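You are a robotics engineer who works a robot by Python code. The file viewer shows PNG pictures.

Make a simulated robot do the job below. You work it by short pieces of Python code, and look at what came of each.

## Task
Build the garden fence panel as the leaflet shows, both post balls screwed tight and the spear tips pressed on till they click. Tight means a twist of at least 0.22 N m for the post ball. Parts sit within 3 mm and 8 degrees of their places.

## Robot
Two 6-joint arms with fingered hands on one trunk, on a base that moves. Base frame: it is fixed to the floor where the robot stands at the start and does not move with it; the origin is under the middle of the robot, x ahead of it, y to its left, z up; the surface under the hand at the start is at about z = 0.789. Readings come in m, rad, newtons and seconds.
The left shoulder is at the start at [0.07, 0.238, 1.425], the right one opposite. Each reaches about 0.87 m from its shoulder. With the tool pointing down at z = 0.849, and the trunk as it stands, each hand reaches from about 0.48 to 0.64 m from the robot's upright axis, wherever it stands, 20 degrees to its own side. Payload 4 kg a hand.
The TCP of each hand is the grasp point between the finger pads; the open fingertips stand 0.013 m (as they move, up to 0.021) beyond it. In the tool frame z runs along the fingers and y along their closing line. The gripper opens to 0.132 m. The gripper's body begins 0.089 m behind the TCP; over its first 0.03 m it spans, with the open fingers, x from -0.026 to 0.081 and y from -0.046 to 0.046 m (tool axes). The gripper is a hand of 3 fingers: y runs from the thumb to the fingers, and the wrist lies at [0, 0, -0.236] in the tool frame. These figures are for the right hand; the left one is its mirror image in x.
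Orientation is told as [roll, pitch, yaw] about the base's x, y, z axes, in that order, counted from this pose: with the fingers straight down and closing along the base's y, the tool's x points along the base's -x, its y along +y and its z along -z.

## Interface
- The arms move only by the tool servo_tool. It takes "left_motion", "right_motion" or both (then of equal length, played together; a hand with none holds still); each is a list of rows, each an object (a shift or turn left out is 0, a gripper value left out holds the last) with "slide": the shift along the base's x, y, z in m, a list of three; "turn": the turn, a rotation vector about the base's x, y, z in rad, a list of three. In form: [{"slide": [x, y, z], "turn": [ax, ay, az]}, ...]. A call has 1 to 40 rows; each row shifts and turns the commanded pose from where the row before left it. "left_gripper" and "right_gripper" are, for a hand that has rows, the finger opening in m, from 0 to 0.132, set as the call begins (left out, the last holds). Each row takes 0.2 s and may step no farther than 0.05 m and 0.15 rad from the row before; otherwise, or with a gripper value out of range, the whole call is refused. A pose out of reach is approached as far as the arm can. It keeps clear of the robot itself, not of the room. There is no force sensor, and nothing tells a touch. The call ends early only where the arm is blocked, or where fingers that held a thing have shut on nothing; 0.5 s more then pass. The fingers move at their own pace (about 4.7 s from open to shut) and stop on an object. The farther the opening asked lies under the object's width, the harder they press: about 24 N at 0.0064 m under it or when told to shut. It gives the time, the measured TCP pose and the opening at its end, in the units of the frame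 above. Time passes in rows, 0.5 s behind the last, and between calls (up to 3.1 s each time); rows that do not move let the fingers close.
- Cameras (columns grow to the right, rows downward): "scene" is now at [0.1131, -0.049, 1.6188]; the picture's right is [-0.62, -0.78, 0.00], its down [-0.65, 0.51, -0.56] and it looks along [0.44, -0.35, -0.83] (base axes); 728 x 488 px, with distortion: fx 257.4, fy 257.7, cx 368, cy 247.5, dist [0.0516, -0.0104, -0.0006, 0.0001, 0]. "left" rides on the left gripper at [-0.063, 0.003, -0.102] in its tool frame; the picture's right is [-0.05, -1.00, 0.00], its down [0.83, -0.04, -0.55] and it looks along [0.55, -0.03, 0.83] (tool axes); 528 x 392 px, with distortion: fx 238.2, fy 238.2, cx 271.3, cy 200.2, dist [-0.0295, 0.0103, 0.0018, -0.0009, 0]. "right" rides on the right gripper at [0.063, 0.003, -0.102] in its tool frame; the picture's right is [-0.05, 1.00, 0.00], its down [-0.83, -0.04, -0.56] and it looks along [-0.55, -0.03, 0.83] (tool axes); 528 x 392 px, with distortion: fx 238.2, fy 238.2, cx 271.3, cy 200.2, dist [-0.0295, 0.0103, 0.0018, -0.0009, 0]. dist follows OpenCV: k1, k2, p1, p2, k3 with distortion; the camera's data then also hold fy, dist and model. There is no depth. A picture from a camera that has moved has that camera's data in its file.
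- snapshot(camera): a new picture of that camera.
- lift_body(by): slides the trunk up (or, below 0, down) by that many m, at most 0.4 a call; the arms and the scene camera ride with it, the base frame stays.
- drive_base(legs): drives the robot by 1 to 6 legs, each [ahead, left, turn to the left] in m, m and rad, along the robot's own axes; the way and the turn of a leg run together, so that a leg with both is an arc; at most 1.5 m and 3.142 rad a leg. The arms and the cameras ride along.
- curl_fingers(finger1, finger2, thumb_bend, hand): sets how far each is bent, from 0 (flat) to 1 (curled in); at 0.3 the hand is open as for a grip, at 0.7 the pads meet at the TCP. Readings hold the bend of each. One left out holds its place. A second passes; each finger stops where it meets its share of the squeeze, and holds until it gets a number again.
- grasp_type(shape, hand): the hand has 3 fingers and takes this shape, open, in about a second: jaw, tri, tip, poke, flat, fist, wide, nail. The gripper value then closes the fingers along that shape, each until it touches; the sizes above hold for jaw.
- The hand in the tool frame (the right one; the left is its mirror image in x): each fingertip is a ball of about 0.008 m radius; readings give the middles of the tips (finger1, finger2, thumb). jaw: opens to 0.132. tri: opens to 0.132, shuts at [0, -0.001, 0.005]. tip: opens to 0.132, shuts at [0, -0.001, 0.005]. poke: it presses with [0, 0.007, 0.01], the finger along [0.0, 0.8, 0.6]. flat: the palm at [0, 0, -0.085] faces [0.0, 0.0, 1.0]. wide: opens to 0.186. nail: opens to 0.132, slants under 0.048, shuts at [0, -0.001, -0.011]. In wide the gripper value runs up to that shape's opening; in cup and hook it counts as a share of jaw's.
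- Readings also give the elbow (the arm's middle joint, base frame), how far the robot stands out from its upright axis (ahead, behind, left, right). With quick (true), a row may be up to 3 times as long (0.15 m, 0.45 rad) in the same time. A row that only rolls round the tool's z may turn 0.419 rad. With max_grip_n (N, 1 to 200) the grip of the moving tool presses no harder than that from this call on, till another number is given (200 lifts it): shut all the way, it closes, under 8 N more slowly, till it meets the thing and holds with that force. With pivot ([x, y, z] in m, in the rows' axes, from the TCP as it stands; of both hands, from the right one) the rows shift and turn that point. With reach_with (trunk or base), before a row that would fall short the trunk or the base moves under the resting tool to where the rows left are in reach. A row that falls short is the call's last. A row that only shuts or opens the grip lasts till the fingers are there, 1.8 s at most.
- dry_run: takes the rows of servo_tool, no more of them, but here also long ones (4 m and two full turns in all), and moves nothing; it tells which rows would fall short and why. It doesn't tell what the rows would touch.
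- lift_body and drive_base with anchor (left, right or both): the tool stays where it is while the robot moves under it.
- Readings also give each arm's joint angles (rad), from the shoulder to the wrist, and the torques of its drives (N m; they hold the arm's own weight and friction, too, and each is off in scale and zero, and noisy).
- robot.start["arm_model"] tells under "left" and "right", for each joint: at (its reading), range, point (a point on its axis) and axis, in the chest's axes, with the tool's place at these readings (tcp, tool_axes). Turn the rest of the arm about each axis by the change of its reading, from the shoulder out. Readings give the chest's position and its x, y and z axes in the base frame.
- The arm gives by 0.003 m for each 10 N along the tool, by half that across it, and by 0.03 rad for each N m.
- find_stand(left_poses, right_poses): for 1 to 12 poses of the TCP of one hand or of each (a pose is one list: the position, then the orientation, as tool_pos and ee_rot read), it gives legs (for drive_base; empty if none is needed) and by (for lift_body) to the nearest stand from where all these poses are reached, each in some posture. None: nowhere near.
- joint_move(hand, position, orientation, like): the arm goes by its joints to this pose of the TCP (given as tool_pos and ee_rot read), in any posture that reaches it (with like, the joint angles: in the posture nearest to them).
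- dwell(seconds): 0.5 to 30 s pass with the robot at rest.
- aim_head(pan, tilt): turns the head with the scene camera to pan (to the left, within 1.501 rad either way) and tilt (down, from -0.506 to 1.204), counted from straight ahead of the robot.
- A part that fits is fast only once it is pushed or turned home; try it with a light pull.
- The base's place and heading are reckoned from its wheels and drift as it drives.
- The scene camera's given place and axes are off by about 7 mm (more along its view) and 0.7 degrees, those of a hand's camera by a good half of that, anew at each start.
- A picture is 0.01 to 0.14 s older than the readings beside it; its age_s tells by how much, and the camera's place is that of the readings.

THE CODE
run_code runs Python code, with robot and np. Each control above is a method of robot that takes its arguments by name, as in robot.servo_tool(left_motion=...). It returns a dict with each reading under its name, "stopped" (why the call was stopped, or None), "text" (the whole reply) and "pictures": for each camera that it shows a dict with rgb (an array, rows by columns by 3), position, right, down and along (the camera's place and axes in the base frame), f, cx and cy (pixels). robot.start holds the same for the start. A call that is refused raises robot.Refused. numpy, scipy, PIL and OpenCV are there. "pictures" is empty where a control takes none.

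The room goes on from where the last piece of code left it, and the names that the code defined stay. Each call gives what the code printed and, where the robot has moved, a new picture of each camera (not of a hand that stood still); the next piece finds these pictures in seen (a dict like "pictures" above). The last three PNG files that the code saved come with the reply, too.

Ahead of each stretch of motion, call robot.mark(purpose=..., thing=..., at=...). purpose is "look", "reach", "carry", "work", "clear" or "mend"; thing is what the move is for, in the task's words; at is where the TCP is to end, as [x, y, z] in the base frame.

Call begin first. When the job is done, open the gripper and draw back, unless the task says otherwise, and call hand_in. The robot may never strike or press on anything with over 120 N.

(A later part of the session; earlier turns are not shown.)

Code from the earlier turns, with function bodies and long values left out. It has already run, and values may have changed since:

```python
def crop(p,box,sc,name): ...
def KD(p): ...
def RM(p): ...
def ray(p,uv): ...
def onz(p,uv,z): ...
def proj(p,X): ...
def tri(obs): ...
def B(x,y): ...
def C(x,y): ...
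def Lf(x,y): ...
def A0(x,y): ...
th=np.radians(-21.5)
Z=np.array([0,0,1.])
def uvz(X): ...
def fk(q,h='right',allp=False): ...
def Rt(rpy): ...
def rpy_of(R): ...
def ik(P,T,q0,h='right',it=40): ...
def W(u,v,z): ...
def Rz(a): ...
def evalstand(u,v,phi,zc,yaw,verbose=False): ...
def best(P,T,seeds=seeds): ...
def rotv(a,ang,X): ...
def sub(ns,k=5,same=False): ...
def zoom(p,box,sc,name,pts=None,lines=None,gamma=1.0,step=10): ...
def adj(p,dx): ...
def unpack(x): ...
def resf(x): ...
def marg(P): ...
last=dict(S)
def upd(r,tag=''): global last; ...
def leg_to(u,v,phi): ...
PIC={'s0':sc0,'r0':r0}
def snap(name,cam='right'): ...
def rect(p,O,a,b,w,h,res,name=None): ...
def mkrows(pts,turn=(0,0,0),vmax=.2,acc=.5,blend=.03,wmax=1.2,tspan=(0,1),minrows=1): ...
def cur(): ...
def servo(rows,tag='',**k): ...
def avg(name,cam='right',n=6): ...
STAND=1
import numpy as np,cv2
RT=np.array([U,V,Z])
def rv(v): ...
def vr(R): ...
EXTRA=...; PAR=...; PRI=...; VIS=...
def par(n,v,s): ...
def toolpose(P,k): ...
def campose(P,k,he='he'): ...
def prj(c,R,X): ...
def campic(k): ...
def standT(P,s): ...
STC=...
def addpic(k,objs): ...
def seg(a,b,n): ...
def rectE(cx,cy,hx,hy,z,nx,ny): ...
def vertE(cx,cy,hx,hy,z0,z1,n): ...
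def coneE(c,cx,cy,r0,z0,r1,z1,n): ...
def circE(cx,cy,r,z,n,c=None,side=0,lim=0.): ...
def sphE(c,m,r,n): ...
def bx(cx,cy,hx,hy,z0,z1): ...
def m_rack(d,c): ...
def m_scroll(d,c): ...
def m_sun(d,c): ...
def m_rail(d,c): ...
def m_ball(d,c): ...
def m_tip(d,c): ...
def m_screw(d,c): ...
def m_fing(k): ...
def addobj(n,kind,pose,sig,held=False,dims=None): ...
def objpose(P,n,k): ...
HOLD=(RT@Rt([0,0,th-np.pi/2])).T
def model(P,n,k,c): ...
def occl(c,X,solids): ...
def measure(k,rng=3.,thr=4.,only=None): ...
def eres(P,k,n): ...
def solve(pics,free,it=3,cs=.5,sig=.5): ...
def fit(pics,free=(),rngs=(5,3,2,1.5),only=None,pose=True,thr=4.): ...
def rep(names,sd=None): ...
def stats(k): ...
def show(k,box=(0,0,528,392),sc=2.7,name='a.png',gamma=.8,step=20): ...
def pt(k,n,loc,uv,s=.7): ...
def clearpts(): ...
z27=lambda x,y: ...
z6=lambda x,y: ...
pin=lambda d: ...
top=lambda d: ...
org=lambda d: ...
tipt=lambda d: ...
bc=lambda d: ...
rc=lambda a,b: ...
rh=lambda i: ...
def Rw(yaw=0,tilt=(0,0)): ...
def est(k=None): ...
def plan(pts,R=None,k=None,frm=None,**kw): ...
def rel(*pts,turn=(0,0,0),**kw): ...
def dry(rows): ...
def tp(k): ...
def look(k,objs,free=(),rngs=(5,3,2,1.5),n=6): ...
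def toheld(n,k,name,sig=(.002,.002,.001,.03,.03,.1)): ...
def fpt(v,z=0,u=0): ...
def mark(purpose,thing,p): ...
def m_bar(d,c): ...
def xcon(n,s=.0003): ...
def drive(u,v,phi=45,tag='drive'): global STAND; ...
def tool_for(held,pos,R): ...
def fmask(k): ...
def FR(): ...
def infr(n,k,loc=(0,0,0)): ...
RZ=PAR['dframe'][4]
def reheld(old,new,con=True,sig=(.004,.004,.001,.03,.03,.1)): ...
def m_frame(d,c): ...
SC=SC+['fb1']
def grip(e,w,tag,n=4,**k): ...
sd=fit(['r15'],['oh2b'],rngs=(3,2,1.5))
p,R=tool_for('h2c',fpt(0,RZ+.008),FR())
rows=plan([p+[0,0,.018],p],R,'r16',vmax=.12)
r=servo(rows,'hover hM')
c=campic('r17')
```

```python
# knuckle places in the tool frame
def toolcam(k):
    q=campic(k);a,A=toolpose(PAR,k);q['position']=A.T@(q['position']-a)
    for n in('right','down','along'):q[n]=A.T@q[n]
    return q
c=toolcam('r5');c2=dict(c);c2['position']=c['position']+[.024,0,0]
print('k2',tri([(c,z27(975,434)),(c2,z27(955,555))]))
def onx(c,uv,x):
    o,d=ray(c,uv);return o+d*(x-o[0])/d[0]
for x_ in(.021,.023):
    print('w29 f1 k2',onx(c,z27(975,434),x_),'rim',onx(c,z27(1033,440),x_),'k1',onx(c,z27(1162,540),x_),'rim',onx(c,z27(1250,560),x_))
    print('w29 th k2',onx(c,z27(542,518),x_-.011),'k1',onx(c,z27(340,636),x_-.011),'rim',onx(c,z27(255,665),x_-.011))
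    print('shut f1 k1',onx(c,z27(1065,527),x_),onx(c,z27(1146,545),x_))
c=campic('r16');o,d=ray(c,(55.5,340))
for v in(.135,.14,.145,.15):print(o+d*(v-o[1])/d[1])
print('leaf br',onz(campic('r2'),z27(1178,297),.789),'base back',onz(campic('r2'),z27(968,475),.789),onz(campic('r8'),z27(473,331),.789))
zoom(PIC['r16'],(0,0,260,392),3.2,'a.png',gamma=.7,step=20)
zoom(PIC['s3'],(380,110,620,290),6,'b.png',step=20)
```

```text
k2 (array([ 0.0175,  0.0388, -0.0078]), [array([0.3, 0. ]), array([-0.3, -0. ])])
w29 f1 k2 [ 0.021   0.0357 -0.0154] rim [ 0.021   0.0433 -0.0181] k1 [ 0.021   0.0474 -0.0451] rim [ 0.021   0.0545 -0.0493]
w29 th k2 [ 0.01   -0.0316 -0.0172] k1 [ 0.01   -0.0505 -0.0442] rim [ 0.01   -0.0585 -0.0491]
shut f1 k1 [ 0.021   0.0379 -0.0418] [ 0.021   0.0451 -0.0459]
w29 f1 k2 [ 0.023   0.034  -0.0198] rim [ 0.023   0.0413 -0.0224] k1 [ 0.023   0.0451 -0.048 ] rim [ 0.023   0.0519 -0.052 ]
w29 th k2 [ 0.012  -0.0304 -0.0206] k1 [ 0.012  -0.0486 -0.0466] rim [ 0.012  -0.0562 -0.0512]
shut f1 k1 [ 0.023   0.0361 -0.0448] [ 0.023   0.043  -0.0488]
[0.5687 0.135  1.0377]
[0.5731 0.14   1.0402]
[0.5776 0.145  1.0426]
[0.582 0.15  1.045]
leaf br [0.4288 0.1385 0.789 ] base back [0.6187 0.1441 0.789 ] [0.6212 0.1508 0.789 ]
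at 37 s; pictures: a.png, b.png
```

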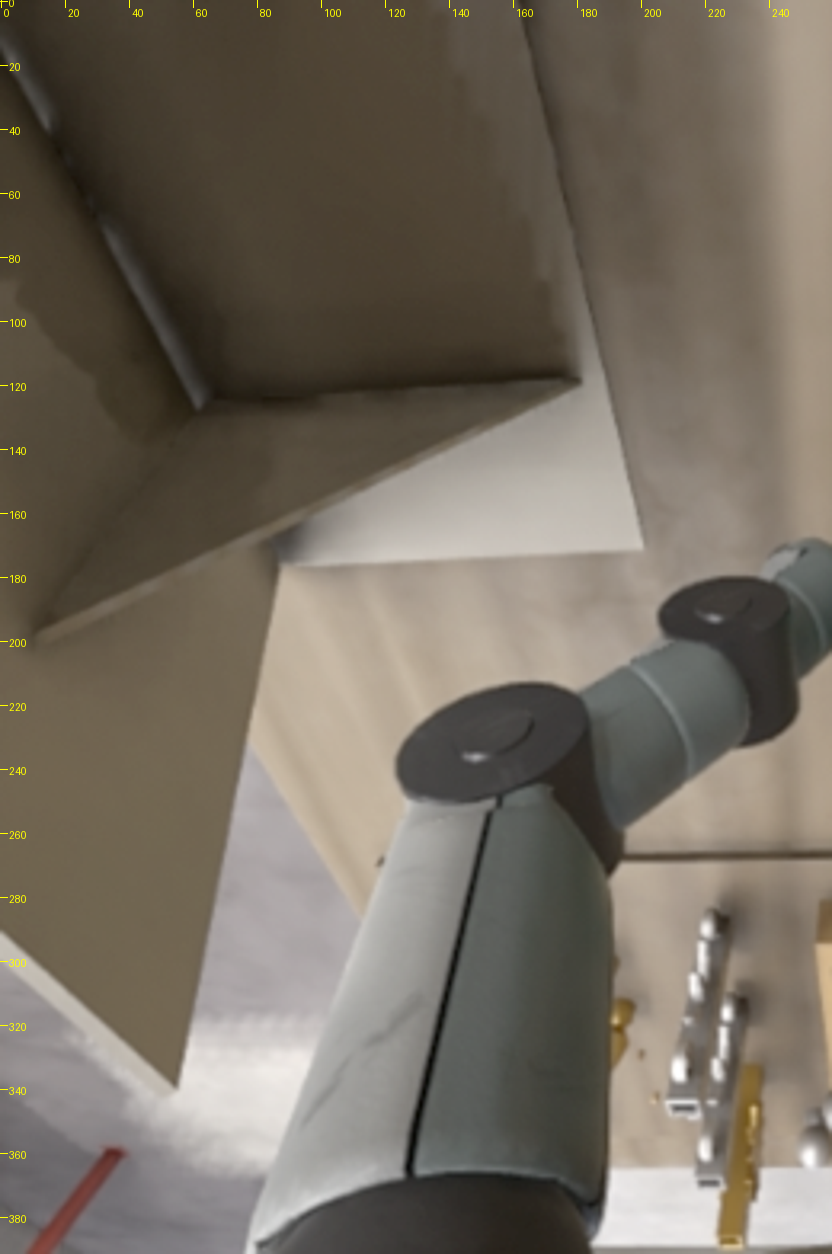

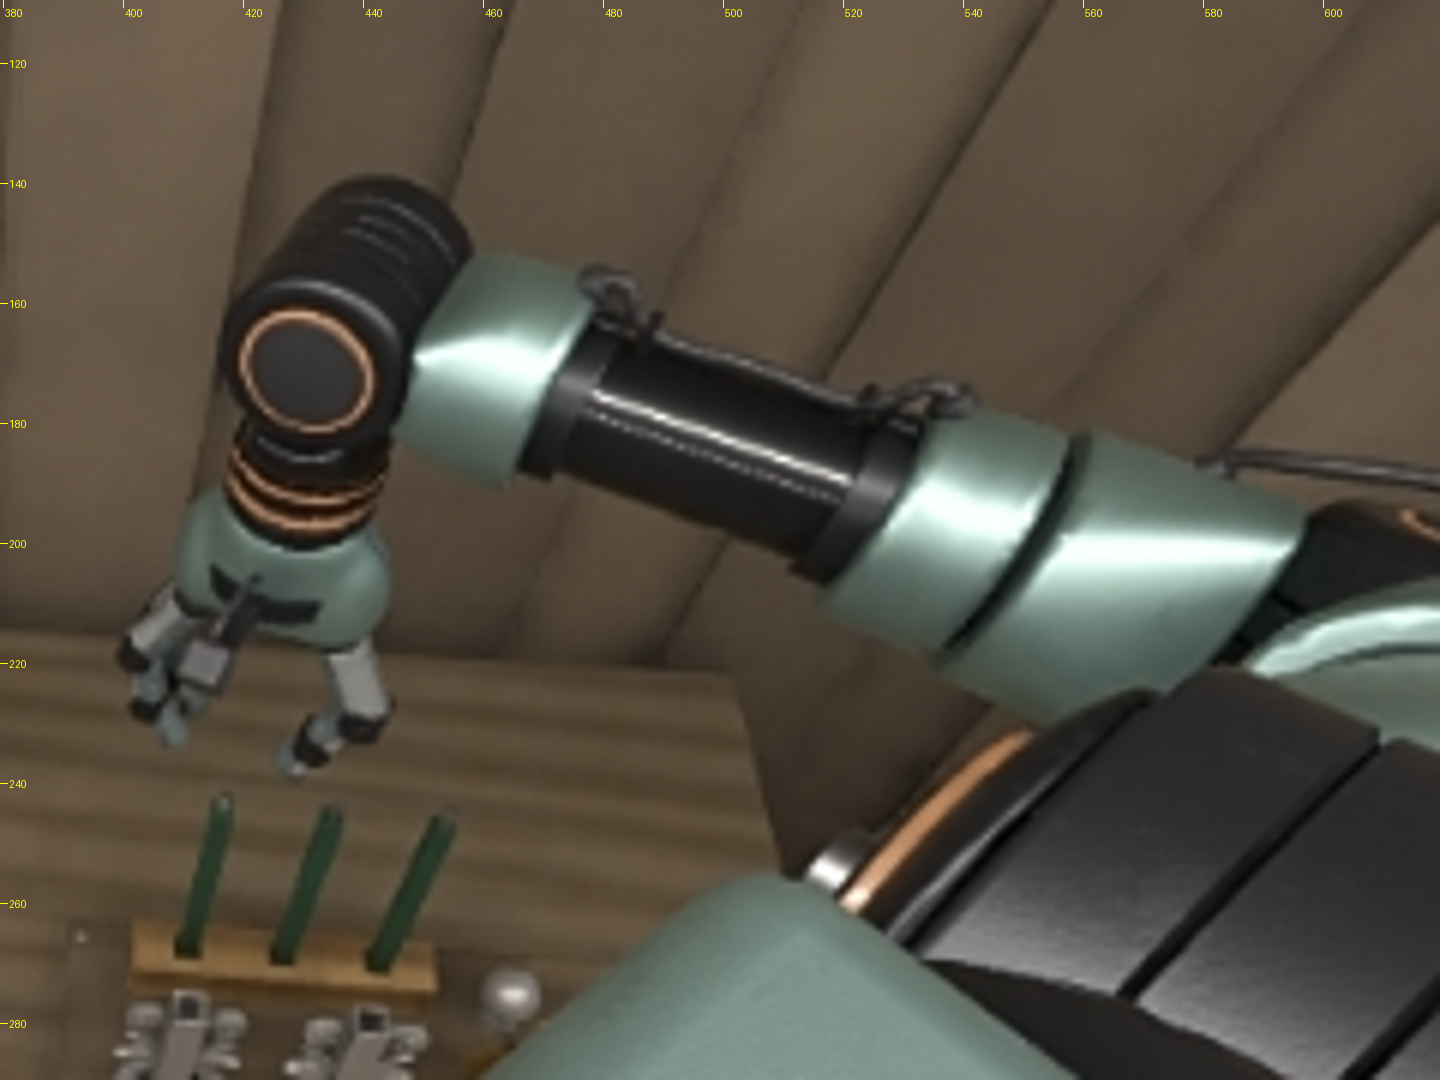

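```python
# lying bar and table height
dv=np.array([.316,.949,.035]);dv/=np.linalg.norm(dv);e1=np.cross(dv,Z);e1/=np.linalg.norm(e1);Rb=np.c_[e1,np.cross(dv,e1),dv]
zb=PAR['dbar'][6]
addobj('lb','bar',np.r_[np.array([.748,.2585,.002])-dv*zb,vr(Rb)],[.004,.004,.002,.03,.03,.03])
def m_footb(d,c):
    f=PAR['dframe'];E=[]
    for s in(-1,1):
        R_=rectE(0,s*f[1],f[5],f[6],d[0],50,14);vis=[c[1]<s*f[1]-f[6]-.08,c[1]>s*f[1]+f[6]+.08,c[0]<-f[5]-.08,c[0]>f[5]+.08]
        for e,v in zip(R_,vis):
            if not v:e[:,6]=0
        E+=R_
    return E,[]
par('dfootb',[-.004],.004);addobj('footb','footb',PAR['oframe'].copy(),1e-5)
for k in('r3','r9','r11','r17','r2'):VIS[k].append('footb')
sd=fit(['r3','r9','r11','r17','r2'],['dfootb'],rngs=(1.5,1.2),pose=False);rep(['dfootb'],sd)
TZ=PAR['dfootb'][0]
EXTRA['lb']=(['olb'],lambda P:np.array([((P['olb'][:3]+rv(P['olb'][3:])@[0,0,zb])[2]-TZ-.006)/.0003,(rv(P['olb'][3:])[2,2]-(PAR['dframe'][7]-TZ)/.169)/.003,rv(P['olb'][3:])[2,0]/.02]),[])
VIS['r17'].append('lb');sd=fit(['r17'],['olb'],rngs=(3,2,1.5),pose=False);stats('r17')
p,R=objpose(PAR,'lb',None);print('bottom',p+R[:,2]*zb,'dir',R[:,2],'s=60',p+R[:,2]*(zb+.06),'table z',TZ+PAR['z0'][0])
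# arm clearance to the leaflet
a_,b_=np.meshgrid(np.linspace(0,1,30),np.linspace(0,1,45));LEAF=(np.array([.429,.1385,.789])+a_.ravel()[:,None]*np.array([.149,.006,.256])+b_.ravel()[:,None]*np.array([-.015,.42,0]))
def segd(P,a,b):
    t=np.clip((P-a)@(b-a)/((b-a)@(b-a)),0,1);return np.linalg.norm(P-a-t[:,None]*(b-a),axis=1).min()
def armik(P,R,stand,q0):
    u,v,phi,zc=stand;Rb=Rz(np.radians(phi));c=np.array([u,v,zc])
    q,e=ik(Rb.T@(P-c),Rb.T@R,q0,it=80);pts=fk(q,'right',True)[2]@Rb.T+c
    cl=min(segd(LEAF,pts[1],pts[3])-.065,segd(LEAF,pts[3],pts[4])-.06,segd(LEAF,pts[4],pts[5])-.047)
    return q,e,cl,pts
Pp=p+R[:,2]*(zb+.06)+[0,0,.006];Rp=Rw(-np.arctan2(R[0,2],R[1,2]))
Ph=np.array([.715,-.151,.864]);Rh=np.c_[[0,0,1],[-1,0,0],[0,-1,0]].astype(float)
qn=np.array(last['right_joint angles'])
for zc in(1.489,1.42):
  for u in(.094,.15,.2,.25):
    q,e,cl,_=armik(Pp,Rp,(u,.256,45,zc),qn);print('pick',zc,u,np.round(q,2),round(e,4),round(cl,3))
for zc in(1.489,1.42,1.38):
  for u in(.2,.25,.3):
    for v in(.0,.1,.2):
      for s in([0,.5,0,.8,-1,-1.5,-1],[0,.5,0,.8,2,1.5,1]):
        q,e,cl,_=armik(Ph,Rh,(u,v,45,zc),np.array(s,float))
        if e<1e-3:print('rack',zc,u,v,np.round(q,2),round(cl,3))
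```

```text
dfootb [-8.] +- [0.1]
r17 {'frame': (342, 0.21), 'scr1': (9, 0.58), 'rail': (181, 0.09), 'tip1': (49, 0.24), 'tip2': (47, 0.33), 'tip3': (43, 0.25), 'fb1': (110, 0.21), 'footb': (8, 0.07), 'lb': (164, 0.17)}
bottom [0.7466 0.2568 0.7878] dir [0.3495 0.9352 0.0576] s=60 [0.7676 0.3129 0.7913] table z 0.7816960460503791
pick 1.489 0.094 [ 0.82  0.29  0.   -0.09  0.29 -0.73  0.71] 0.0295 0.08
pick 1.489 0.15 [ 0.51  0.26  0.    0.44  0.28 -0.98  0.86] 0.0 0.054
pick 1.489 0.2 [ 0.25  0.23  0.    0.86  0.25 -1.13  0.98] 0.0 0.027
pick 1.489 0.25 [ 0.09  0.18  0.    1.09  0.2  -1.19  1.05] 0.0 0.019
pick 1.42 0.094 [ 0.55  0.34  0.    0.59  0.31 -1.18  0.84] 0.0 0.011
pick 1.42 0.15 [ 0.29  0.32  0.    1.01  0.31 -1.33  0.97] 0.0001 -0.014
pick 1.42 0.2 [ 0.14  0.28  0.    1.24  0.28 -1.39  1.05] 0.0 -0.021
pick 1.42 0.25 [ 0.    0.22  0.    1.41  0.23 -1.42  1.11] 0.0 -0.025
rack 1.42 0.2 0.2 [ 0.12  0.35  0.    0.47 -0.78 -1.75 -2.23] 0.036
rack 1.42 0.2 0.2 [0.12 0.35 0.   0.47 2.36 1.75 0.91] 0.036
rack 1.42 0.25 0.1 [ 0.08  0.18  0.    0.68 -0.87 -1.97 -2.26] 0.085
rack 1.42 0.25 0.1 [0.08 0.18 0.   0.68 2.27 1.97 0.88] 0.085
rack 1.42 0.25 0.2 [-0.1   0.31  0.    0.79 -0.75 -1.88 -2.26] 0.064
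rack 1.42 0.25 0.2 [-0.1   0.31  0.    0.79  2.39  1.88  0.88] 0.064
rack 1.42 0.3 0.0 [ 0.18 -0.01  0.    0.59 -0.95 -2.09 -2.17] 0.11
rack 1.42 0.3 0.0 [ 0.18 -0.01  0.    0.59  2.19  2.09  0.97] 0.11
rack 1.42 0.3 0.1 [-0.07  0.12  0.    0.88 -0.9  -2.05 -2.26] 0.1
rack 1.42 0.3 0.1 [-0.07  0.12  0.    0.88  2.24  2.05  0.88] 0.1
rack 1.42 0.3 0.2 [-0.24  0.26  0.    0.96 -0.76 -1.95 -2.24] 0.079
rack 1.42 0.3 0.2 [-0.24  0.26  0.    0.96  2.38  1.95  0.9 ] 0.079
rack 1.38 0.2 0.0 [ 0.36  0.11  0.    0.48 -0.97 -2.05 -2.31] 0.1
rack 1.38 0.2 0.0 [0.36 0.11 0.   0.48 2.18 2.05 0.83] 0.1
rack 1.38 0.2 0.1 [ 0.09  0.25  0.    0.82 -0.89 -2.02 -2.42] 0.093
rack 1.38 0.2 0.1 [0.08 0.25 0.   0.82 2.25 2.02 0.72] 0.093
rack 1.38 0.2 0.2 [-0.09  0.4   0.    0.91 -0.74 -1.93 -2.4 ] 0.074
rack 1.38 0.2 0.2 [-0.09  0.4   0.    0.91  2.41  1.93  0.74] 0.074
rack 1.38 0.25 0.0 [ 0.16  0.06  0.    0.79 -1.02 -2.15 -2.38] 0.118
rack 1.38 0.25 0.0 [0.16 0.06 0.   0.79 2.12 2.15 0.76] 0.118
rack 1.38 0.25 0.1 [-0.07  0.2   0.    1.02 -0.91 -2.1  -2.43] 0.109
rack 1.38 0.25 0.1 [-0.07  0.2   0.    1.02  2.23  2.1   0.71] 0.109
rack 1.38 0.25 0.2 [-0.24  0.36  0.    1.09 -0.73 -2.01 -2.38] 0.091
rack 1.38 0.25 0.2 [-0.24  0.36  0.    1.09  2.41  2.01  0.76] 0.091
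rack 1.38 0.3 0.0 [ 0.03 -0.01  0.    0.97 -1.08 -2.21 -2.4 ] 0.126
rack 1.38 0.3 0.0 [ 0.03 -0.01  0.    0.97  2.07  2.21  0.75] 0.126
rack 1.38 0.3 0.1 [-0.19  0.14  0.    1.16 -0.95 -2.15 -2.42] 0.117
rack 1.38 0.3 0.1 [-0.19  0.14  0.    1.16  2.19  2.15  0.72] 0.117
rack 1.38 0.3 0.2 [-0.36  0.31  0.    1.23 -0.75 -2.06 -2.35] 0.102
rack 1.38 0.3 0.2 [-0.36  0.31  0.    1.23  2.39  2.06  0.79] 0.102
at 37 s; pictures: none, as the robot has not moved
```

```python
mark('mend','fallen second bar',Pp)
drive(.17,.245)
SC=SC+['footb']
look('r18',SC+['lb'],rngs=(6,4,3,2,1.5))
def standnow():
    R,t=standT(PAR,max(STC));b=last['robot x, y, heading'];c=R@uvz(last['chest position'])+t
    return (c[0],c[1],np.degrees(b[2]-th+PAR['S%d'%max(STC)][2]),c[2])
print(standnow());qn=np.array(last['right_joint angles'])
print(np.round(armik(*est('r18'),standnow(),qn)[0],3))
for dz in(0,.05): q,e,cl,_=armik(Pp+[0,0,dz],Rp,standnow(),qn);print(np.round(q,2),e,cl)
rows=plan([Pp+[0,0,.2],Pp+[0,0,.055]],Rp,'r18',tspan=(0,.6),blend=.04,vmax=.15);print(dry(rows))
```

```text
[19]drive t=38.7 stop=None uvz=[0.9171 0.2606 0.998 ] rot=[ 0.007  0.045 -1.685] w=0.0054 base=[0.1703 0.2517],44.88 chest z=1.4883
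    q=[0.518, 0.574, 0.0, 0.96, 0.532, -1.536, 0.202] tq=[11.76, 9.48, 0.56, 5.48, 0.04, -0.09, -0.03] bend=[0.68, 0.68, 0.69]
r18 tcp [920.  262.4 999.2] rot [ 46.1  -2.  265. ] rd [ 0.6  0.1  1.4  0.3 -0.5  0.5 -0.9 -0.1  0.7  0.5 -0.8 -0.6]
r18 {'frame': (217, 0.27), 'scr1': (125, 0.24), 'scr2': (101, 0.18), 'sun': (2, 0.53), 'rail': (65, 0.11), 'tip1': (43, 0.31), 'tip2': (48, 0.42), 'tip3': (5, 0.49), 'fb1': (131, 0.05), 'footb': (12, 0.04), 'lb': (94, 0.22)}
(np.float64(0.18167501511555273), np.float64(0.2526416020301665), np.float64(45.061136355876144), np.float64(1.4883))
[ 0.523  0.571  0.     0.935  0.531 -1.525  0.193]
[ 0.33  0.24  0.    0.74  0.26 -1.09  0.95] 1.26290458881415e-05 0.03335708739938867
[ 0.22  0.27  0.    1.06  0.28 -1.3   1.01] 1.3731636878572945e-06 0.03893707365550937
True
at 39 s; pictures: scene, right, left
```

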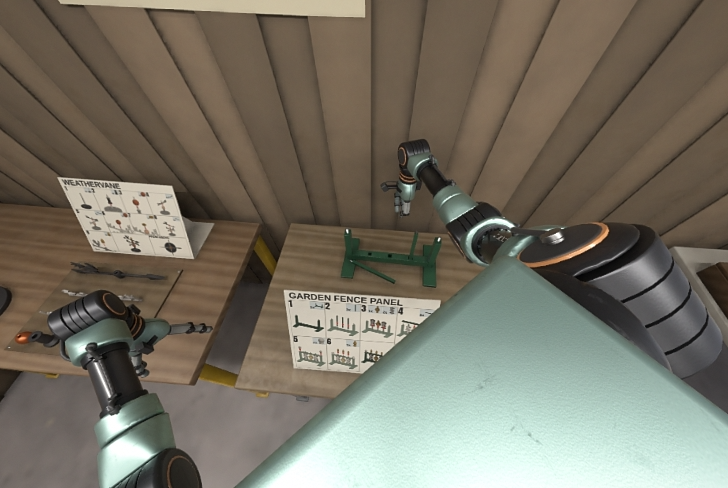

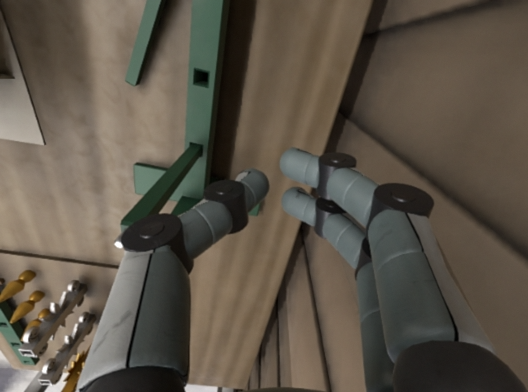

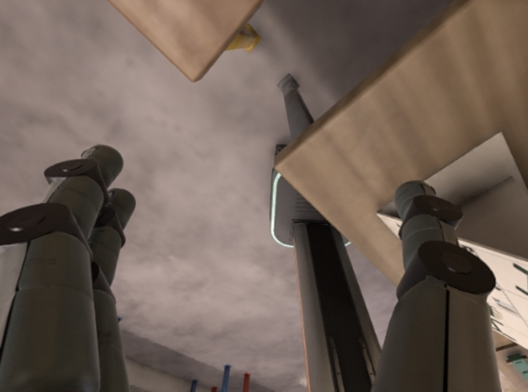

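```python
rows=plan([Pp+[0,0,.205],Pp+[0,0,.035]],Rp,'r18',tspan=(0,.6),blend=.04,vmax=.15)
servo(rows,'hover fallen',right_gripper=.022)
look('r19',SC+['lb','fing'],rngs=(5,3,2,1.5))
sd=fit(['r17','r18','r19'],['olb','dfootb'],rngs=(2,1.5));rep(['olb','dfootb'],sd);tp('r19');stats('r19')
p,R=objpose(PAR,'lb',None);print('bottom',p+R[:,2]*zb,'dir',R[:,2],'s=60',p+R[:,2]*(zb+.06));show('r19')
```

```text
[20]hover fallen t=42.3 stop=None uvz=[0.7623 0.3124 0.8322] rot=[ 0.003 -0.006 -2.301] w=0.0207 base=[0.1699 0.2518],44.99 chest z=1.4888
    q=[0.248, 0.264, 0.0, 0.986, 0.262, -1.253, 0.99] tq=[9.76, 5.63, 0.23, 4.93, 0.02, 0.06, -0.13] bend=[0.64, 0.63, 0.64]
r19 tcp [764.2 310.9 832.6] rot [  -5.2   -1.7 -352.2] rd [-0.1 -0.7  0.5  0.7  0.  -0.3  0.1  0.9  0.2  0.8  0.8  0.3]
r19 {'frame': (119, 0.24), 'sw2': (6, 0.44), 'fb1': (3, 0.25), 'footb': (22, 0.08), 'lb': (170, 0.31), 'fing': (52, 0.65)}
olb [  744.9   251.8    -2.7 -1486.3   305.4  -245.5] +- [0.1 0.2 0.2 2.6 3.8 4.1]
dfootb [-7.9] +- [0.1]
r19 tcp [764.1 311.1 832.7] rot [  -5.5   -1.8 -352. ] rd [-0.3 -1.9  0.6  0.5 -0.  -0.4 -0.1  0.1  0.3  0.6  0.8  0.2]
r19 {'frame': (124, 0.29), 'sw2': (6, 0.49), 'fb1': (3, 0.12), 'footb': (22, 0.09), 'lb': (169, 0.16), 'fing': (52, 0.65)}
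bottom [0.7469 0.257  0.7873] dir [0.3478 0.9357 0.0584] s=60 [0.7677 0.3131 0.7908]
at 42 s; pictures: scene, right, left, a.png
```

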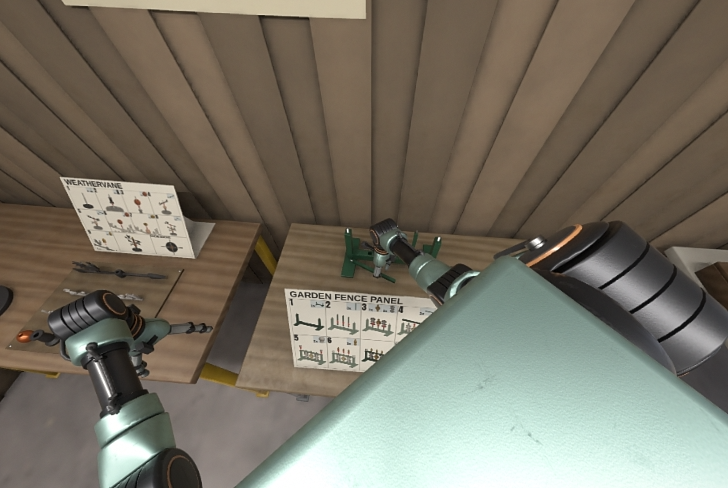

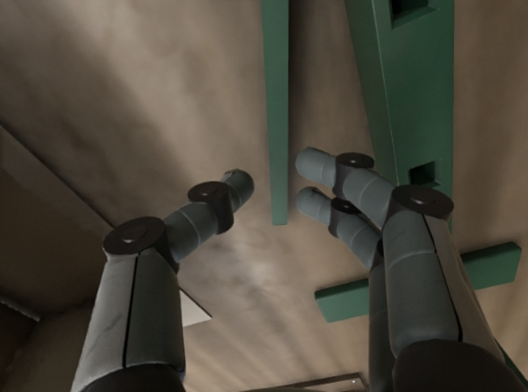

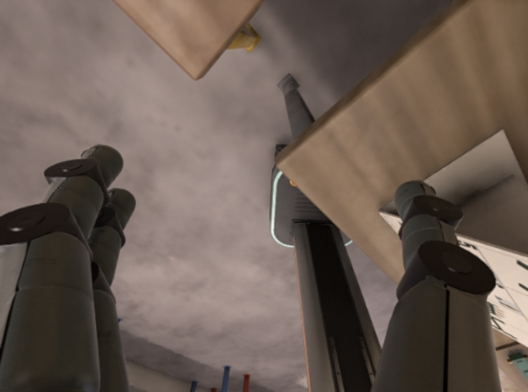

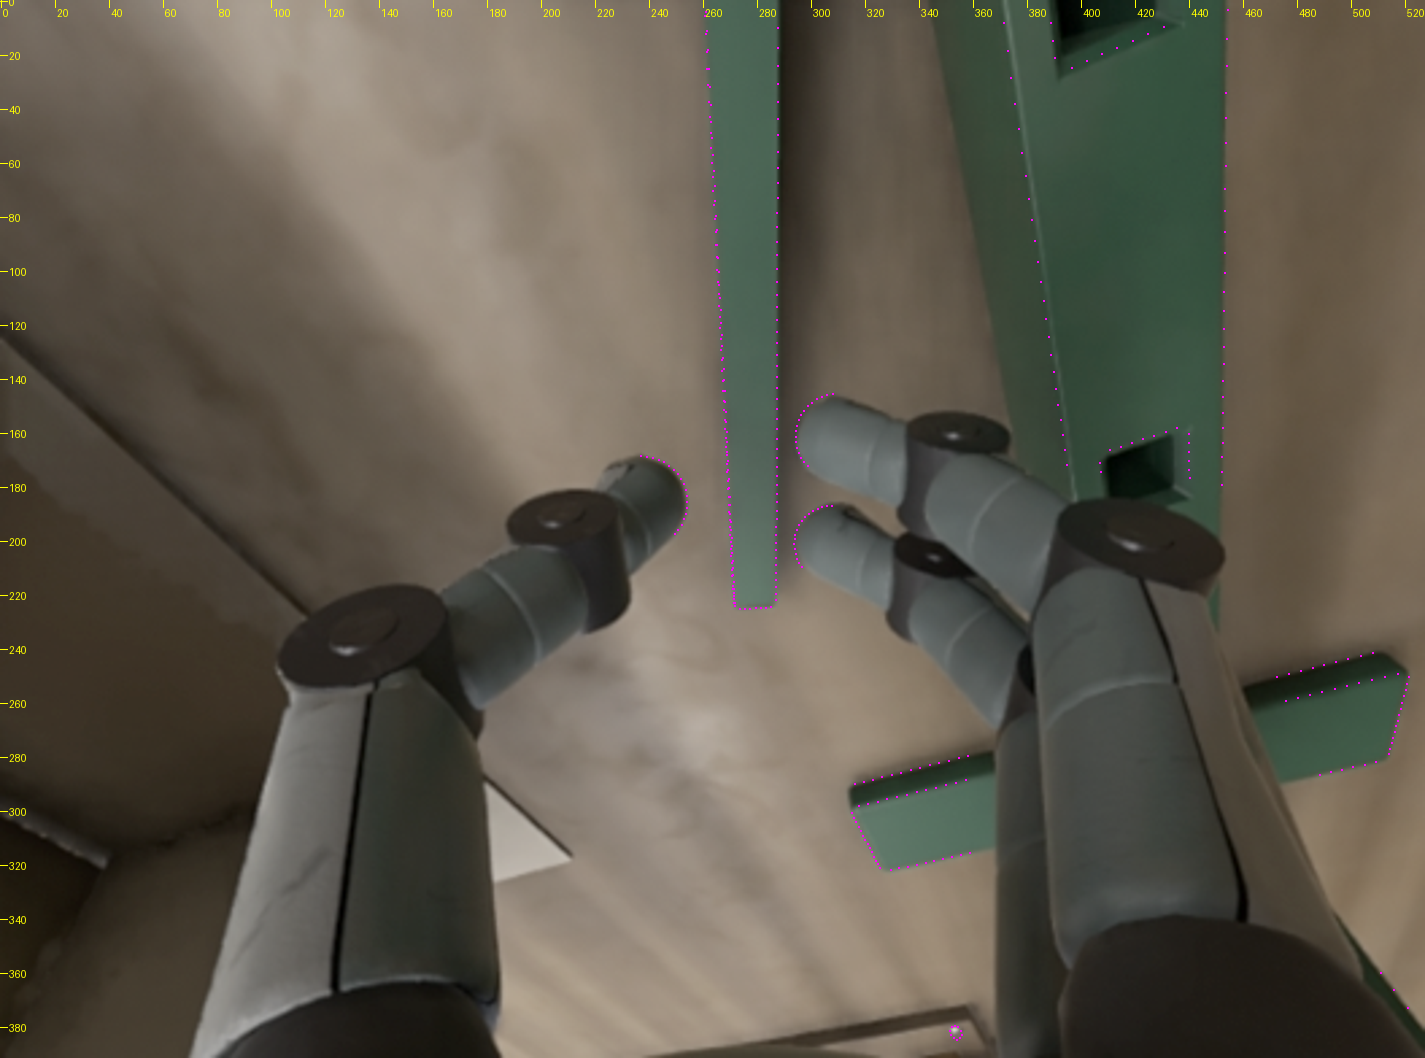

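```python
SG=.058
g=p+R[:,2]*(zb+SG)+[-.0005,0,.005];Rp=Rw(-np.arctan2(R[0,2],R[1,2]))
servo(plan([g+[0,0,.022],g],Rp,'r19',vmax=.06,blend=.005,tspan=(0,.5)),'down fallen')
look('r20',SC+['lb','fing'],rngs=(4,3,2,1.5));e=est('r20')[0]-g;print(e*1000)
toheld('lb','r20','h2e',(.003,.003,.003,.05,.05,.05));show('r20')
```

```text
[21]down fallen t=43.6 stop=None uvz=[0.764  0.3117 0.798 ] rot=[-0.001  0.001 -2.312] w=0.0207 base=[0.1699 0.2518],44.99 chest z=1.4888
    q=[0.339, 0.243, 0.0, 0.731, 0.258, -1.091, 0.944] tq=[9.8, 5.59, 0.21, 4.69, -0.02, 0.08, -0.1] bend=[0.64, 0.63, 0.64]
r20 tcp [765.8 311.4 796.7] rot [   1.9    0.8 -361.1] rd [ 0.4 -0.2 -1.6  0.4 -0.1  0.3 -0.6  0.3  1.  -0.2  0.7 -0.4]
r20 {'frame': (90, 0.46), 'fb1': (3, 0.96), 'footb': (16, 0.1), 'lb': (148, 0.25), 'fing': (47, 0.96)}
[-0.7456  0.1723  0.9971]
oh2e [    1.6   -63.2    -9.6 -1513.9    32.6    42.9] +-
at 44 s; pictures: scene, right, a.png
```

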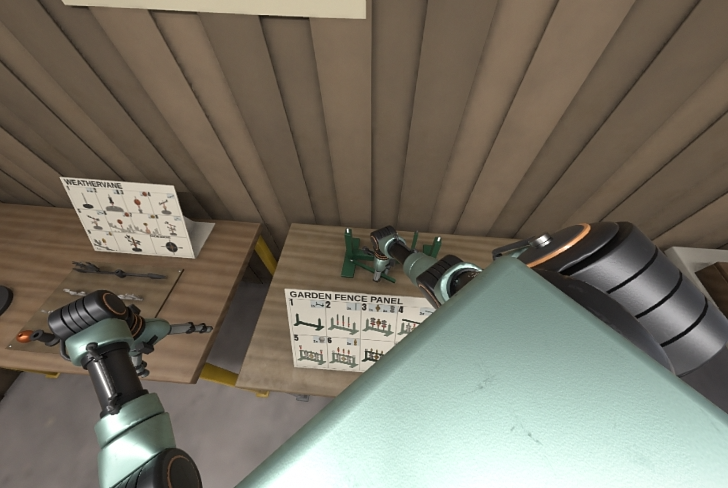

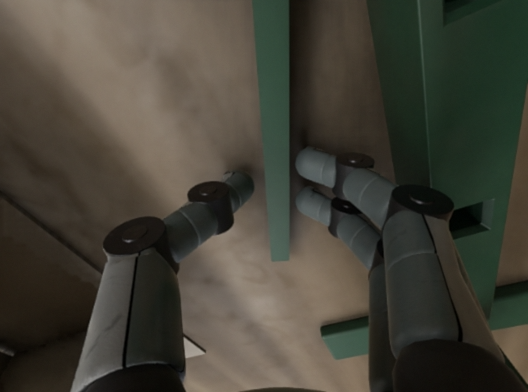

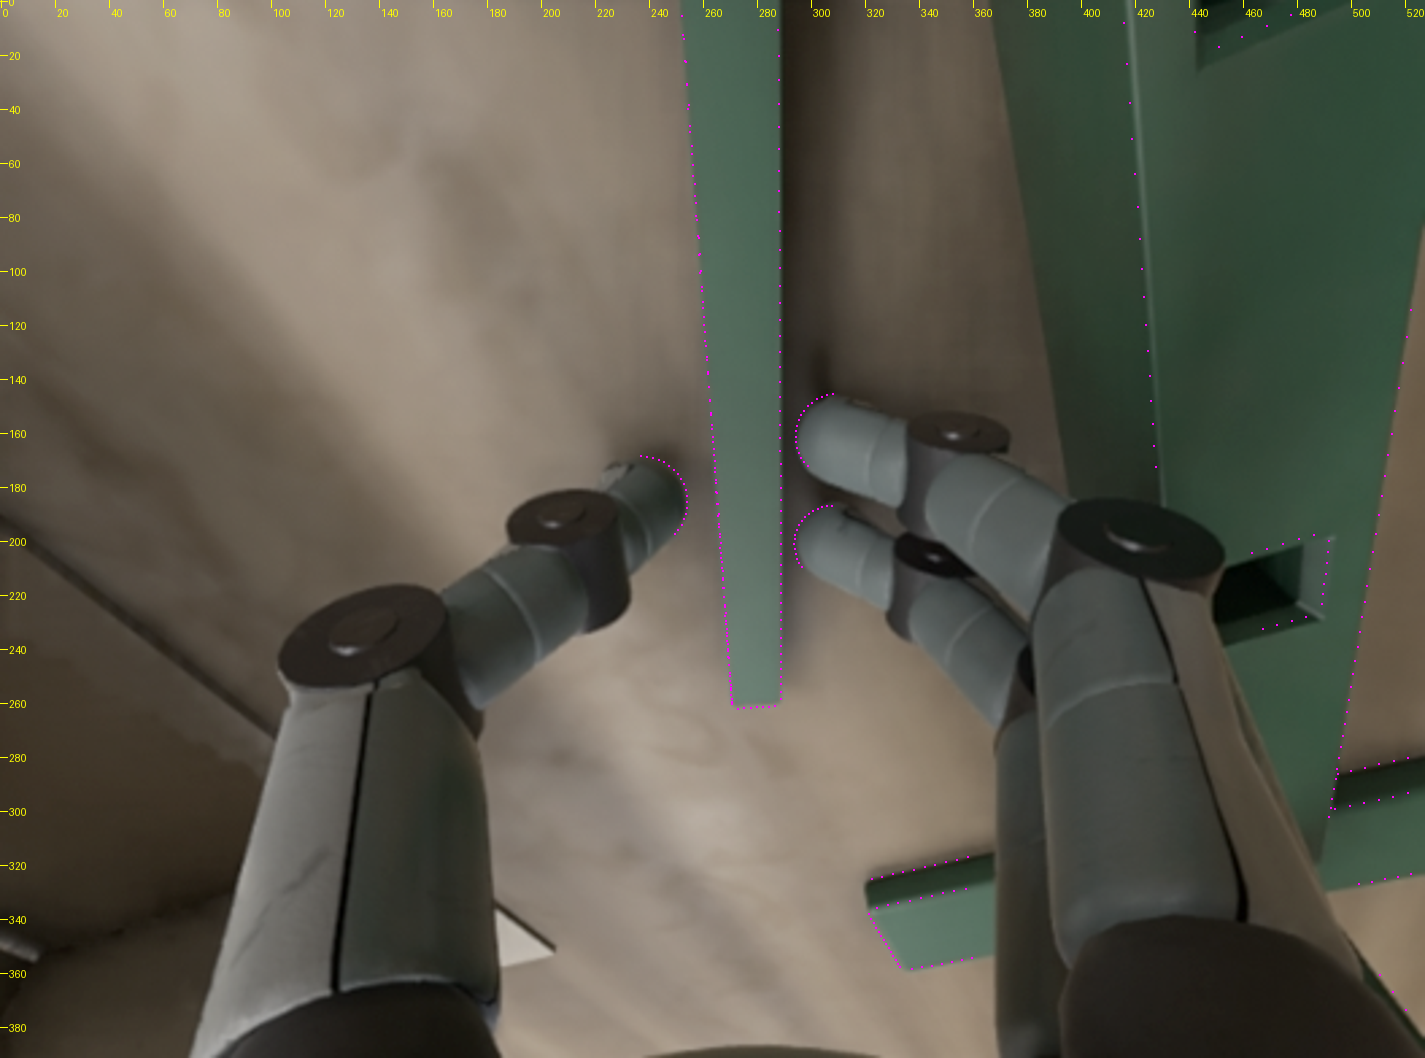

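```python
grip([-.0007,0,.0022],0.0,'grip fallen',max_grip_n=20)
VIS_=SC+['h2e'];look('r21',VIS_,['oh2e'],rngs=(4,3,2,1.5));show('r21',(150,0,400,300),4)
```

```text
[22]grip fallen t=44.8 stop=None uvz=[0.7641 0.3108 0.7957] rot=[-0.001  0.001 -2.312] w=0.0068 base=[0.1699 0.2518],44.99 chest z=1.4888
    q=[0.349, 0.241, 0.0, 0.707, 0.258, -1.077, 0.939] tq=[9.88, 4.96, 0.25, 4.9, -0.06, 0.11, -0.12] bend=[0.68, 0.68, 0.68]
[[0.0111, 0.0106, 0.0049], [-0.0117, 0.0113, 0.0055], [0.0001, -0.0121, 0.0048]]
r21 tcp [765.9 313.  795.2] rot [   2.     1.9 -358.8] rd [ 0.3  0.1 -0.6  0.6  0.5  0.  -0.4 -0.2  0.5  0.5  0.8 -0. ]
r21 {'frame': (110, 0.24), 'fb1': (8, 0.2), 'footb': (12, 0.44), 'h2e': (120, 0.08)}
oh2e [    0.2   -62.9    -7.8 -1491.6    49.9    56.1] +- [0.1 1.1 1.  9.3 4.1 4.3]
at 45 s; pictures: scene, right, a.png
```

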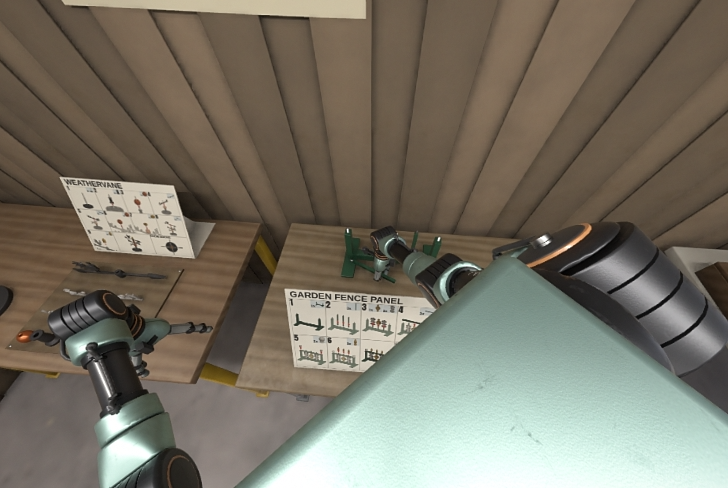

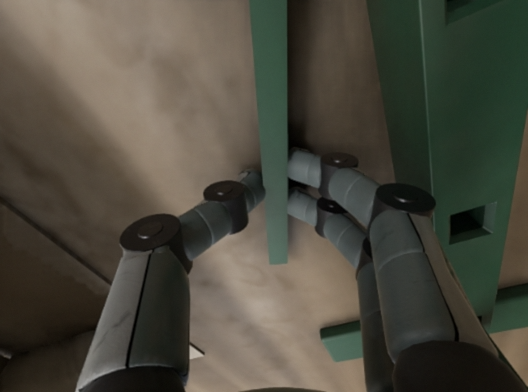

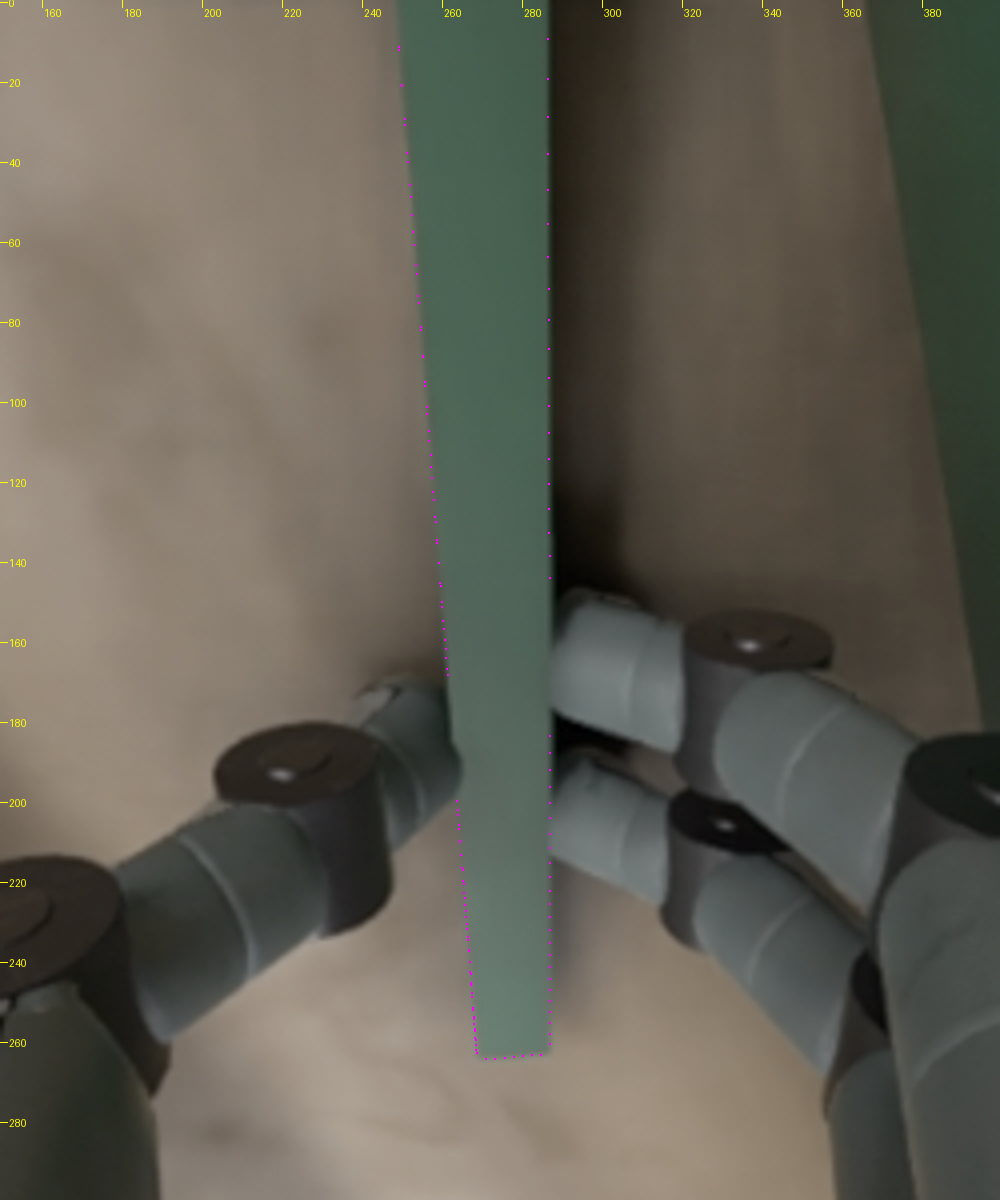

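```python
def boxd(P,lo,hi): return np.linalg.norm(np.maximum(0,np.maximum(np.array(lo)-P,P-np.array(hi))),axis=1)
OBS={'table':([.3,-.6,0],[1,.7,.782]),'wall':([.98,-2,0],[2,2,3]),'postR':([.824,.114,0],[.853,.137,.976]),'postL':([.824,.434,0],[.854,.457,.976]),'rail':([.824,.114,0],[.854,.457,.828]),'fb1':([.832,.198,0],[.845,.212,.999]),'foot':([.743,.1,0],[.934,.15,.792]),
 'board':([.4,-.47,0],[.75,-.075,.79]),'rack':([.695,-.307,0],[.735,-.115,.824]),'bar3':([.71,-.278,0],[.724,-.264,.995]),'scr':([.613,-.38,0],[.64,-.105,.914])}
HAND=np.array([[0,0,0,.015],[0,.03,-.012,.022],[0,-.03,-.012,.012],[0,.043,-.042,.024],[0,-.045,-.042,.014],[0,.02,-.1,.036],[0,-.02,-.1,.036],[0,0,-.14,.05],[-.035,0,-.15,.03],[.065,0,-.108,.028],[0,0,-.19,.035],[0,0,-.236,.058]])
def clear(P,R,extra=None,obs=None):
    H=HAND if extra is None else np.vstack([HAND,extra]);X=H[:,:3]@R.T+P;o={}
    for n,(lo,hi) in (obs or OBS).items(): d=boxd(X,lo,hi)-H[:,3];o[n]=(d.min(),d.argmin())
    d=np.linalg.norm(X[:,None]-LEAF,axis=2).min(1)-H[:,3];o['leaf']=(d.min(),d.argmin())
    n=min(o,key=lambda a:o[a][0]);return n,round(o[n][0],3),int(o[n][1])
x=PAR['oh2e'];BARS=np.array([np.r_[HOLD@(x[:3]+rv(x[3:])@[0,0,s]),.008] for s in np.linspace(.008,.2,12)])
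st0=(.176,.252,45.1,1.4888);DZ=.11;st1=st0[:3]+(st0[3]-DZ,)
slot=objpose(PAR,'rack',None);slotp=slot[0]+slot[1]@[0,.06,0]
Pf,Rf=tool_for('h2e',slotp,slot[1]@rv([0,0,np.pi]));print(Pf,np.round(Rf,2))
qf,e,cl,_=armik(Pf,Rf,st1,np.array([0,.5,0,.8,-1,-1.5,-2.]));print('final',np.round(qf,2),e,cl,clear(Pf,Rf))
qh,e,cl,_=armik(Pf+[0,0,.05+DZ],Rf,st0,qf);print('hover',np.round(qh,2),e,cl)
P0,R0_=est('r21');q0=armik(P0,R0_,st0,np.array(last['right_joint angles']))[0]
def fkw(q,st):
    Rb=Rz(np.radians(st[2]));p,T=fk(q);u_,_,v_=np.linalg.svd(T);return Rb@p+[st[0],st[1],st[3]],Rb@u_@v_
from scipy.interpolate import PchipInterpolator
kp=[(P0+[-.003,0,.03],R0_),(np.array([.74,.27,.93]),Rw(-.15)),(np.array([.72,.12,1.01]),Rw(.3)),(np.array([.72,.04,1.02]),Rw(1.2))]
Q=[q0]
for P_,R_ in kp: q,e,cl,_=armik(P_,R_,st0,Q[-1]);Q.append(q);print(np.round(q,2),round(e,4),round(cl,3))
```

```text
[ 0.7153 -0.1483  0.853 ] [[-0.01 -1.   -0.05]
 [-0.08  0.05 -1.  ]
 [ 1.   -0.   -0.08]]
final [-0.06  0.5   0.    0.78 -0.58 -1.79 -2.37] 1.3468397315277682e-05 0.04796989860017019 ('rack', np.float64(0.009), 1)
hover [-0.23  0.59  0.    1.13 -0.47 -1.97 -2.46] 1.5353237998660126e-06 0.08240747623983406
[ 0.26  0.26  0.    0.93  0.27 -1.22  0.98] 0.0 0.034
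[-0.    0.44  0.    1.55  0.44 -1.55  0.93] 0.0 0.068
[-0.76  1.47  0.    1.93  1.18 -0.91  0.93] 0.0098 0.196
[-0.91  1.5   0.    1.91  1.29 -0.75 -0.07] 0.105 0.168
at 45 s; pictures: none, as the robot has not moved
```

```python
a_,b_=np.meshgrid(np.linspace(0,1,20),np.linspace(0,1,30))
LEAF=np.vstack([LEAF[:1350],np.array([.612,.21,.785])+a_.ravel()[:,None]*np.array([-.075,0,.19])+b_.ravel()[:,None]*np.array([0,.28,0])])
DZ=.09
qh,e,cl,_=armik(Pf+[0,0,.058+DZ],Rf,st0,qf);print('hover',np.round(qh,2),e,cl)
st1=st0[:3]+(st0[3]-DZ,);print('final',np.round(armik(Pf+[0,0,.005],Rf,st1,qf)[0],2))
qa=np.array([-.25,.66,0,1.62,.62,-1.42,-.4]);qb=np.array([-.30,.70,0,1.50,.35,-1.5,-1.75])
QQ=np.array([Q[0],Q[1],Q[2],qa,qb,qh]);tt=np.array([0,.9,2.0,3.6,5.4,7.6])
def jpath(QQ,tt):
    from scipy.interpolate import CubicHermiteSpline
    d=PchipInterpolator(tt,QQ).derivative()(tt);d[0]=0;d[-1]=0;f=CubicHermiteSpline(tt,QQ,d)
    return f(np.arange(0,tt[-1]+1e-6,.2))
def torows(poses): return [{'slide':(RT.T@(b[0]-a[0])).tolist(),'turn':(RT.T@vr(b[1]@a[1].T)).tolist()} for a,b in zip(poses[:-1],poses[1:])]
qq=jpath(QQ,tt);poses=[fkw(q,st0) for q in qq];rows=torows(poses)
for q,(P_,R_),r_ in zip(qq[1:],poses[1:],rows): print(np.round(P_,3),'pin dir',np.round(R_[:,0],2),clear(P_,R_,BARS),round(armik(P_,R_,st0,q)[2],3),round(np.linalg.norm(r_['slide']),3),round(np.linalg.norm(r_['turn']),3))
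```

```text
hover [-0.19  0.57  0.    1.06 -0.5  -1.93 -2.44] 1.4425562448662626e-06 0.0771222356391686
final [ 0.02  0.47  0.    0.63 -0.61 -1.72 -2.33]
[0.766 0.313 0.797] pin dir [0.35 0.94 0.  ] ('rail', np.float64(-0.003), 3) 0.035 0.002 0.003
[0.766 0.314 0.803] pin dir [0.36 0.93 0.  ] ('rail', np.float64(0.001), 3) 0.035 0.006 0.005
[0.765 0.314 0.811] pin dir [0.36 0.93 0.  ] ('postL', np.float64(0.002), 23) 0.034 0.008 0.003
[0.764 0.313 0.82 ] pin dir [0.36 0.93 0.  ] ('postL', np.float64(0.004), 23) 0.034 0.01 0.004
[0.763 0.312 0.832] pin dir [0.34 0.94 0.  ] ('postL', np.float64(0.007), 23) 0.035 0.011 0.014
[0.764 0.31  0.852] pin dir [0.32 0.95 0.01] ('postL', np.float64(0.009), 23) 0.039 0.021 0.027
[0.763 0.305 0.879] pin dir [0.28 0.96 0.02] ('postL', np.float64(0.015), 23) 0.046 0.027 0.04
[0.757 0.297 0.906] pin dir [0.23 0.97 0.02] ('postL', np.float64(0.028), 23) 0.055 0.028 0.049
[0.748 0.285 0.925] pin dir [0.19 0.98 0.02] ('postL', np.float64(0.045), 23) 0.062 0.024 0.051
[0.74 0.27 0.93] pin dir [ 0.15  0.99 -0.  ] ('fb1', np.float64(0.047), 3) 0.068 0.018 0.04
[0.735 0.252 0.926] pin dir [ 0.09  1.   -0.02] ('fb1', np.float64(0.041), 3) 0.073 0.019 0.062
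[0.731 0.235 0.923] pin dir [-0.03  1.   -0.03] ('fb1', np.float64(0.039), 3) 0.081 0.018 0.122
[0.729 0.219 0.92 ] pin dir [-0.2   0.98 -0.03] ('fb1', np.float64(0.039), 3) 0.09 0.016 0.169
[0.727 0.204 0.918] pin dir [-0.39  0.92 -0.03] ('fb1', np.float64(0.042), 3) 0.095 0.015 0.201
[0.726 0.192 0.916] pin dir [-0.58  0.81 -0.03] ('fb1', np.float64(0.047), 3) 0.099 0.013 0.218
[0.725 0.18  0.914] pin dir [-0.74  0.67 -0.02] ('postR', np.float64(0.05), 12) 0.103 0.011 0.22
[0.725 0.171 0.913] pin dir [-0.87  0.5  -0.01] ('leaf', np.float64(0.037), 23) 0.105 0.009 0.207
[0.724 0.164 0.912] pin dir [-0.94  0.34 -0.01] ('leaf', np.float64(0.026), 23) 0.106 0.007 0.179
[0.724 0.156 0.911] pin dir [-0.98  0.18 -0.  ] ('leaf', np.float64(0.033), 23) 0.107 0.008 0.164
[0.725 0.145 0.91 ] pin dir [-1.    0.02  0.01] ('postR', np.float64(0.037), 12) 0.107 0.011 0.171
[0.726 0.132 0.908] pin dir [-0.99 -0.15  0.03] ('postR', np.float64(0.035), 12) 0.107 0.013 0.174
[0.729 0.117 0.906] pin dir [-0.95 -0.31  0.06] ('postR', np.float64(0.035), 12) 0.107 0.015 0.173
[0.732 0.101 0.904] pin dir [-0.88 -0.46  0.1 ] ('postR', np.float64(0.035), 12) 0.107 0.017 0.168
[0.735 0.084 0.903] pin dir [-0.81 -0.57  0.15] ('postR', np.float64(0.036), 12) 0.106 0.018 0.16
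[0.739 0.066 0.903] pin dir [-0.72 -0.66  0.21] ('postR', np.float64(0.04), 12) 0.106 0.018 0.148
[0.742 0.049 0.903] pin dir [-0.63 -0.73  0.27] ('postR', np.float64(0.047), 12) 0.106 0.018 0.132
[0.745 0.033 0.904] pin dir [-0.55 -0.76  0.34] ('postR', np.float64(0.05), 6) 0.106 0.017 0.113
[0.748 0.013 0.906] pin dir [-0.48 -0.77  0.41] ('postR', np.float64(0.052), 8) 0.105 0.02 0.109
[ 0.75  -0.011  0.91 ] pin dir [-0.42 -0.76  0.5 ] ('postR', np.float64(0.049), 8) 0.103 0.025 0.124
[ 0.75  -0.038  0.916] pin dir [-0.35 -0.71  0.61] ('postR', np.float64(0.051), 8) 0.1 0.028 0.137
[ 0.748 -0.066  0.925] pin dir [-0.29 -0.64  0.71] ('postR', np.float64(0.058), 8) 0.097 0.029 0.145
[ 0.744 -0.091  0.937] pin dir [-0.23 -0.54  0.81] ('scr', np.float64(0.061), 1) 0.093 0.028 0.148
[ 0.738 -0.111  0.951] pin dir [-0.17 -0.44  0.88] ('scr', np.float64(0.056), 1) 0.089 0.026 0.143
[ 0.732 -0.127  0.966] pin dir [-0.12 -0.33  0.94] ('postR', np.float64(0.057), 11) 0.086 0.022 0.132
[ 0.725 -0.138  0.98 ] pin dir [-0.07 -0.23  0.97] ('postR', np.float64(0.054), 11) 0.082 0.018 0.115
[ 0.72  -0.144  0.991] pin dir [-0.04 -0.15  0.99] ('postR', np.float64(0.053), 11) 0.08 0.014 0.09
[ 0.717 -0.147  0.998] pin dir [-0.01 -0.1   1.  ] ('postR', np.float64(0.052), 11) 0.078 0.009 0.059
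[ 0.715 -0.148  1.001] pin dir [-0.01 -0.08  1.  ] ('postR', np.float64(0.052), 11) 0.077 0.003 0.021
at 45 s; pictures: none, as the robot has not moved
```

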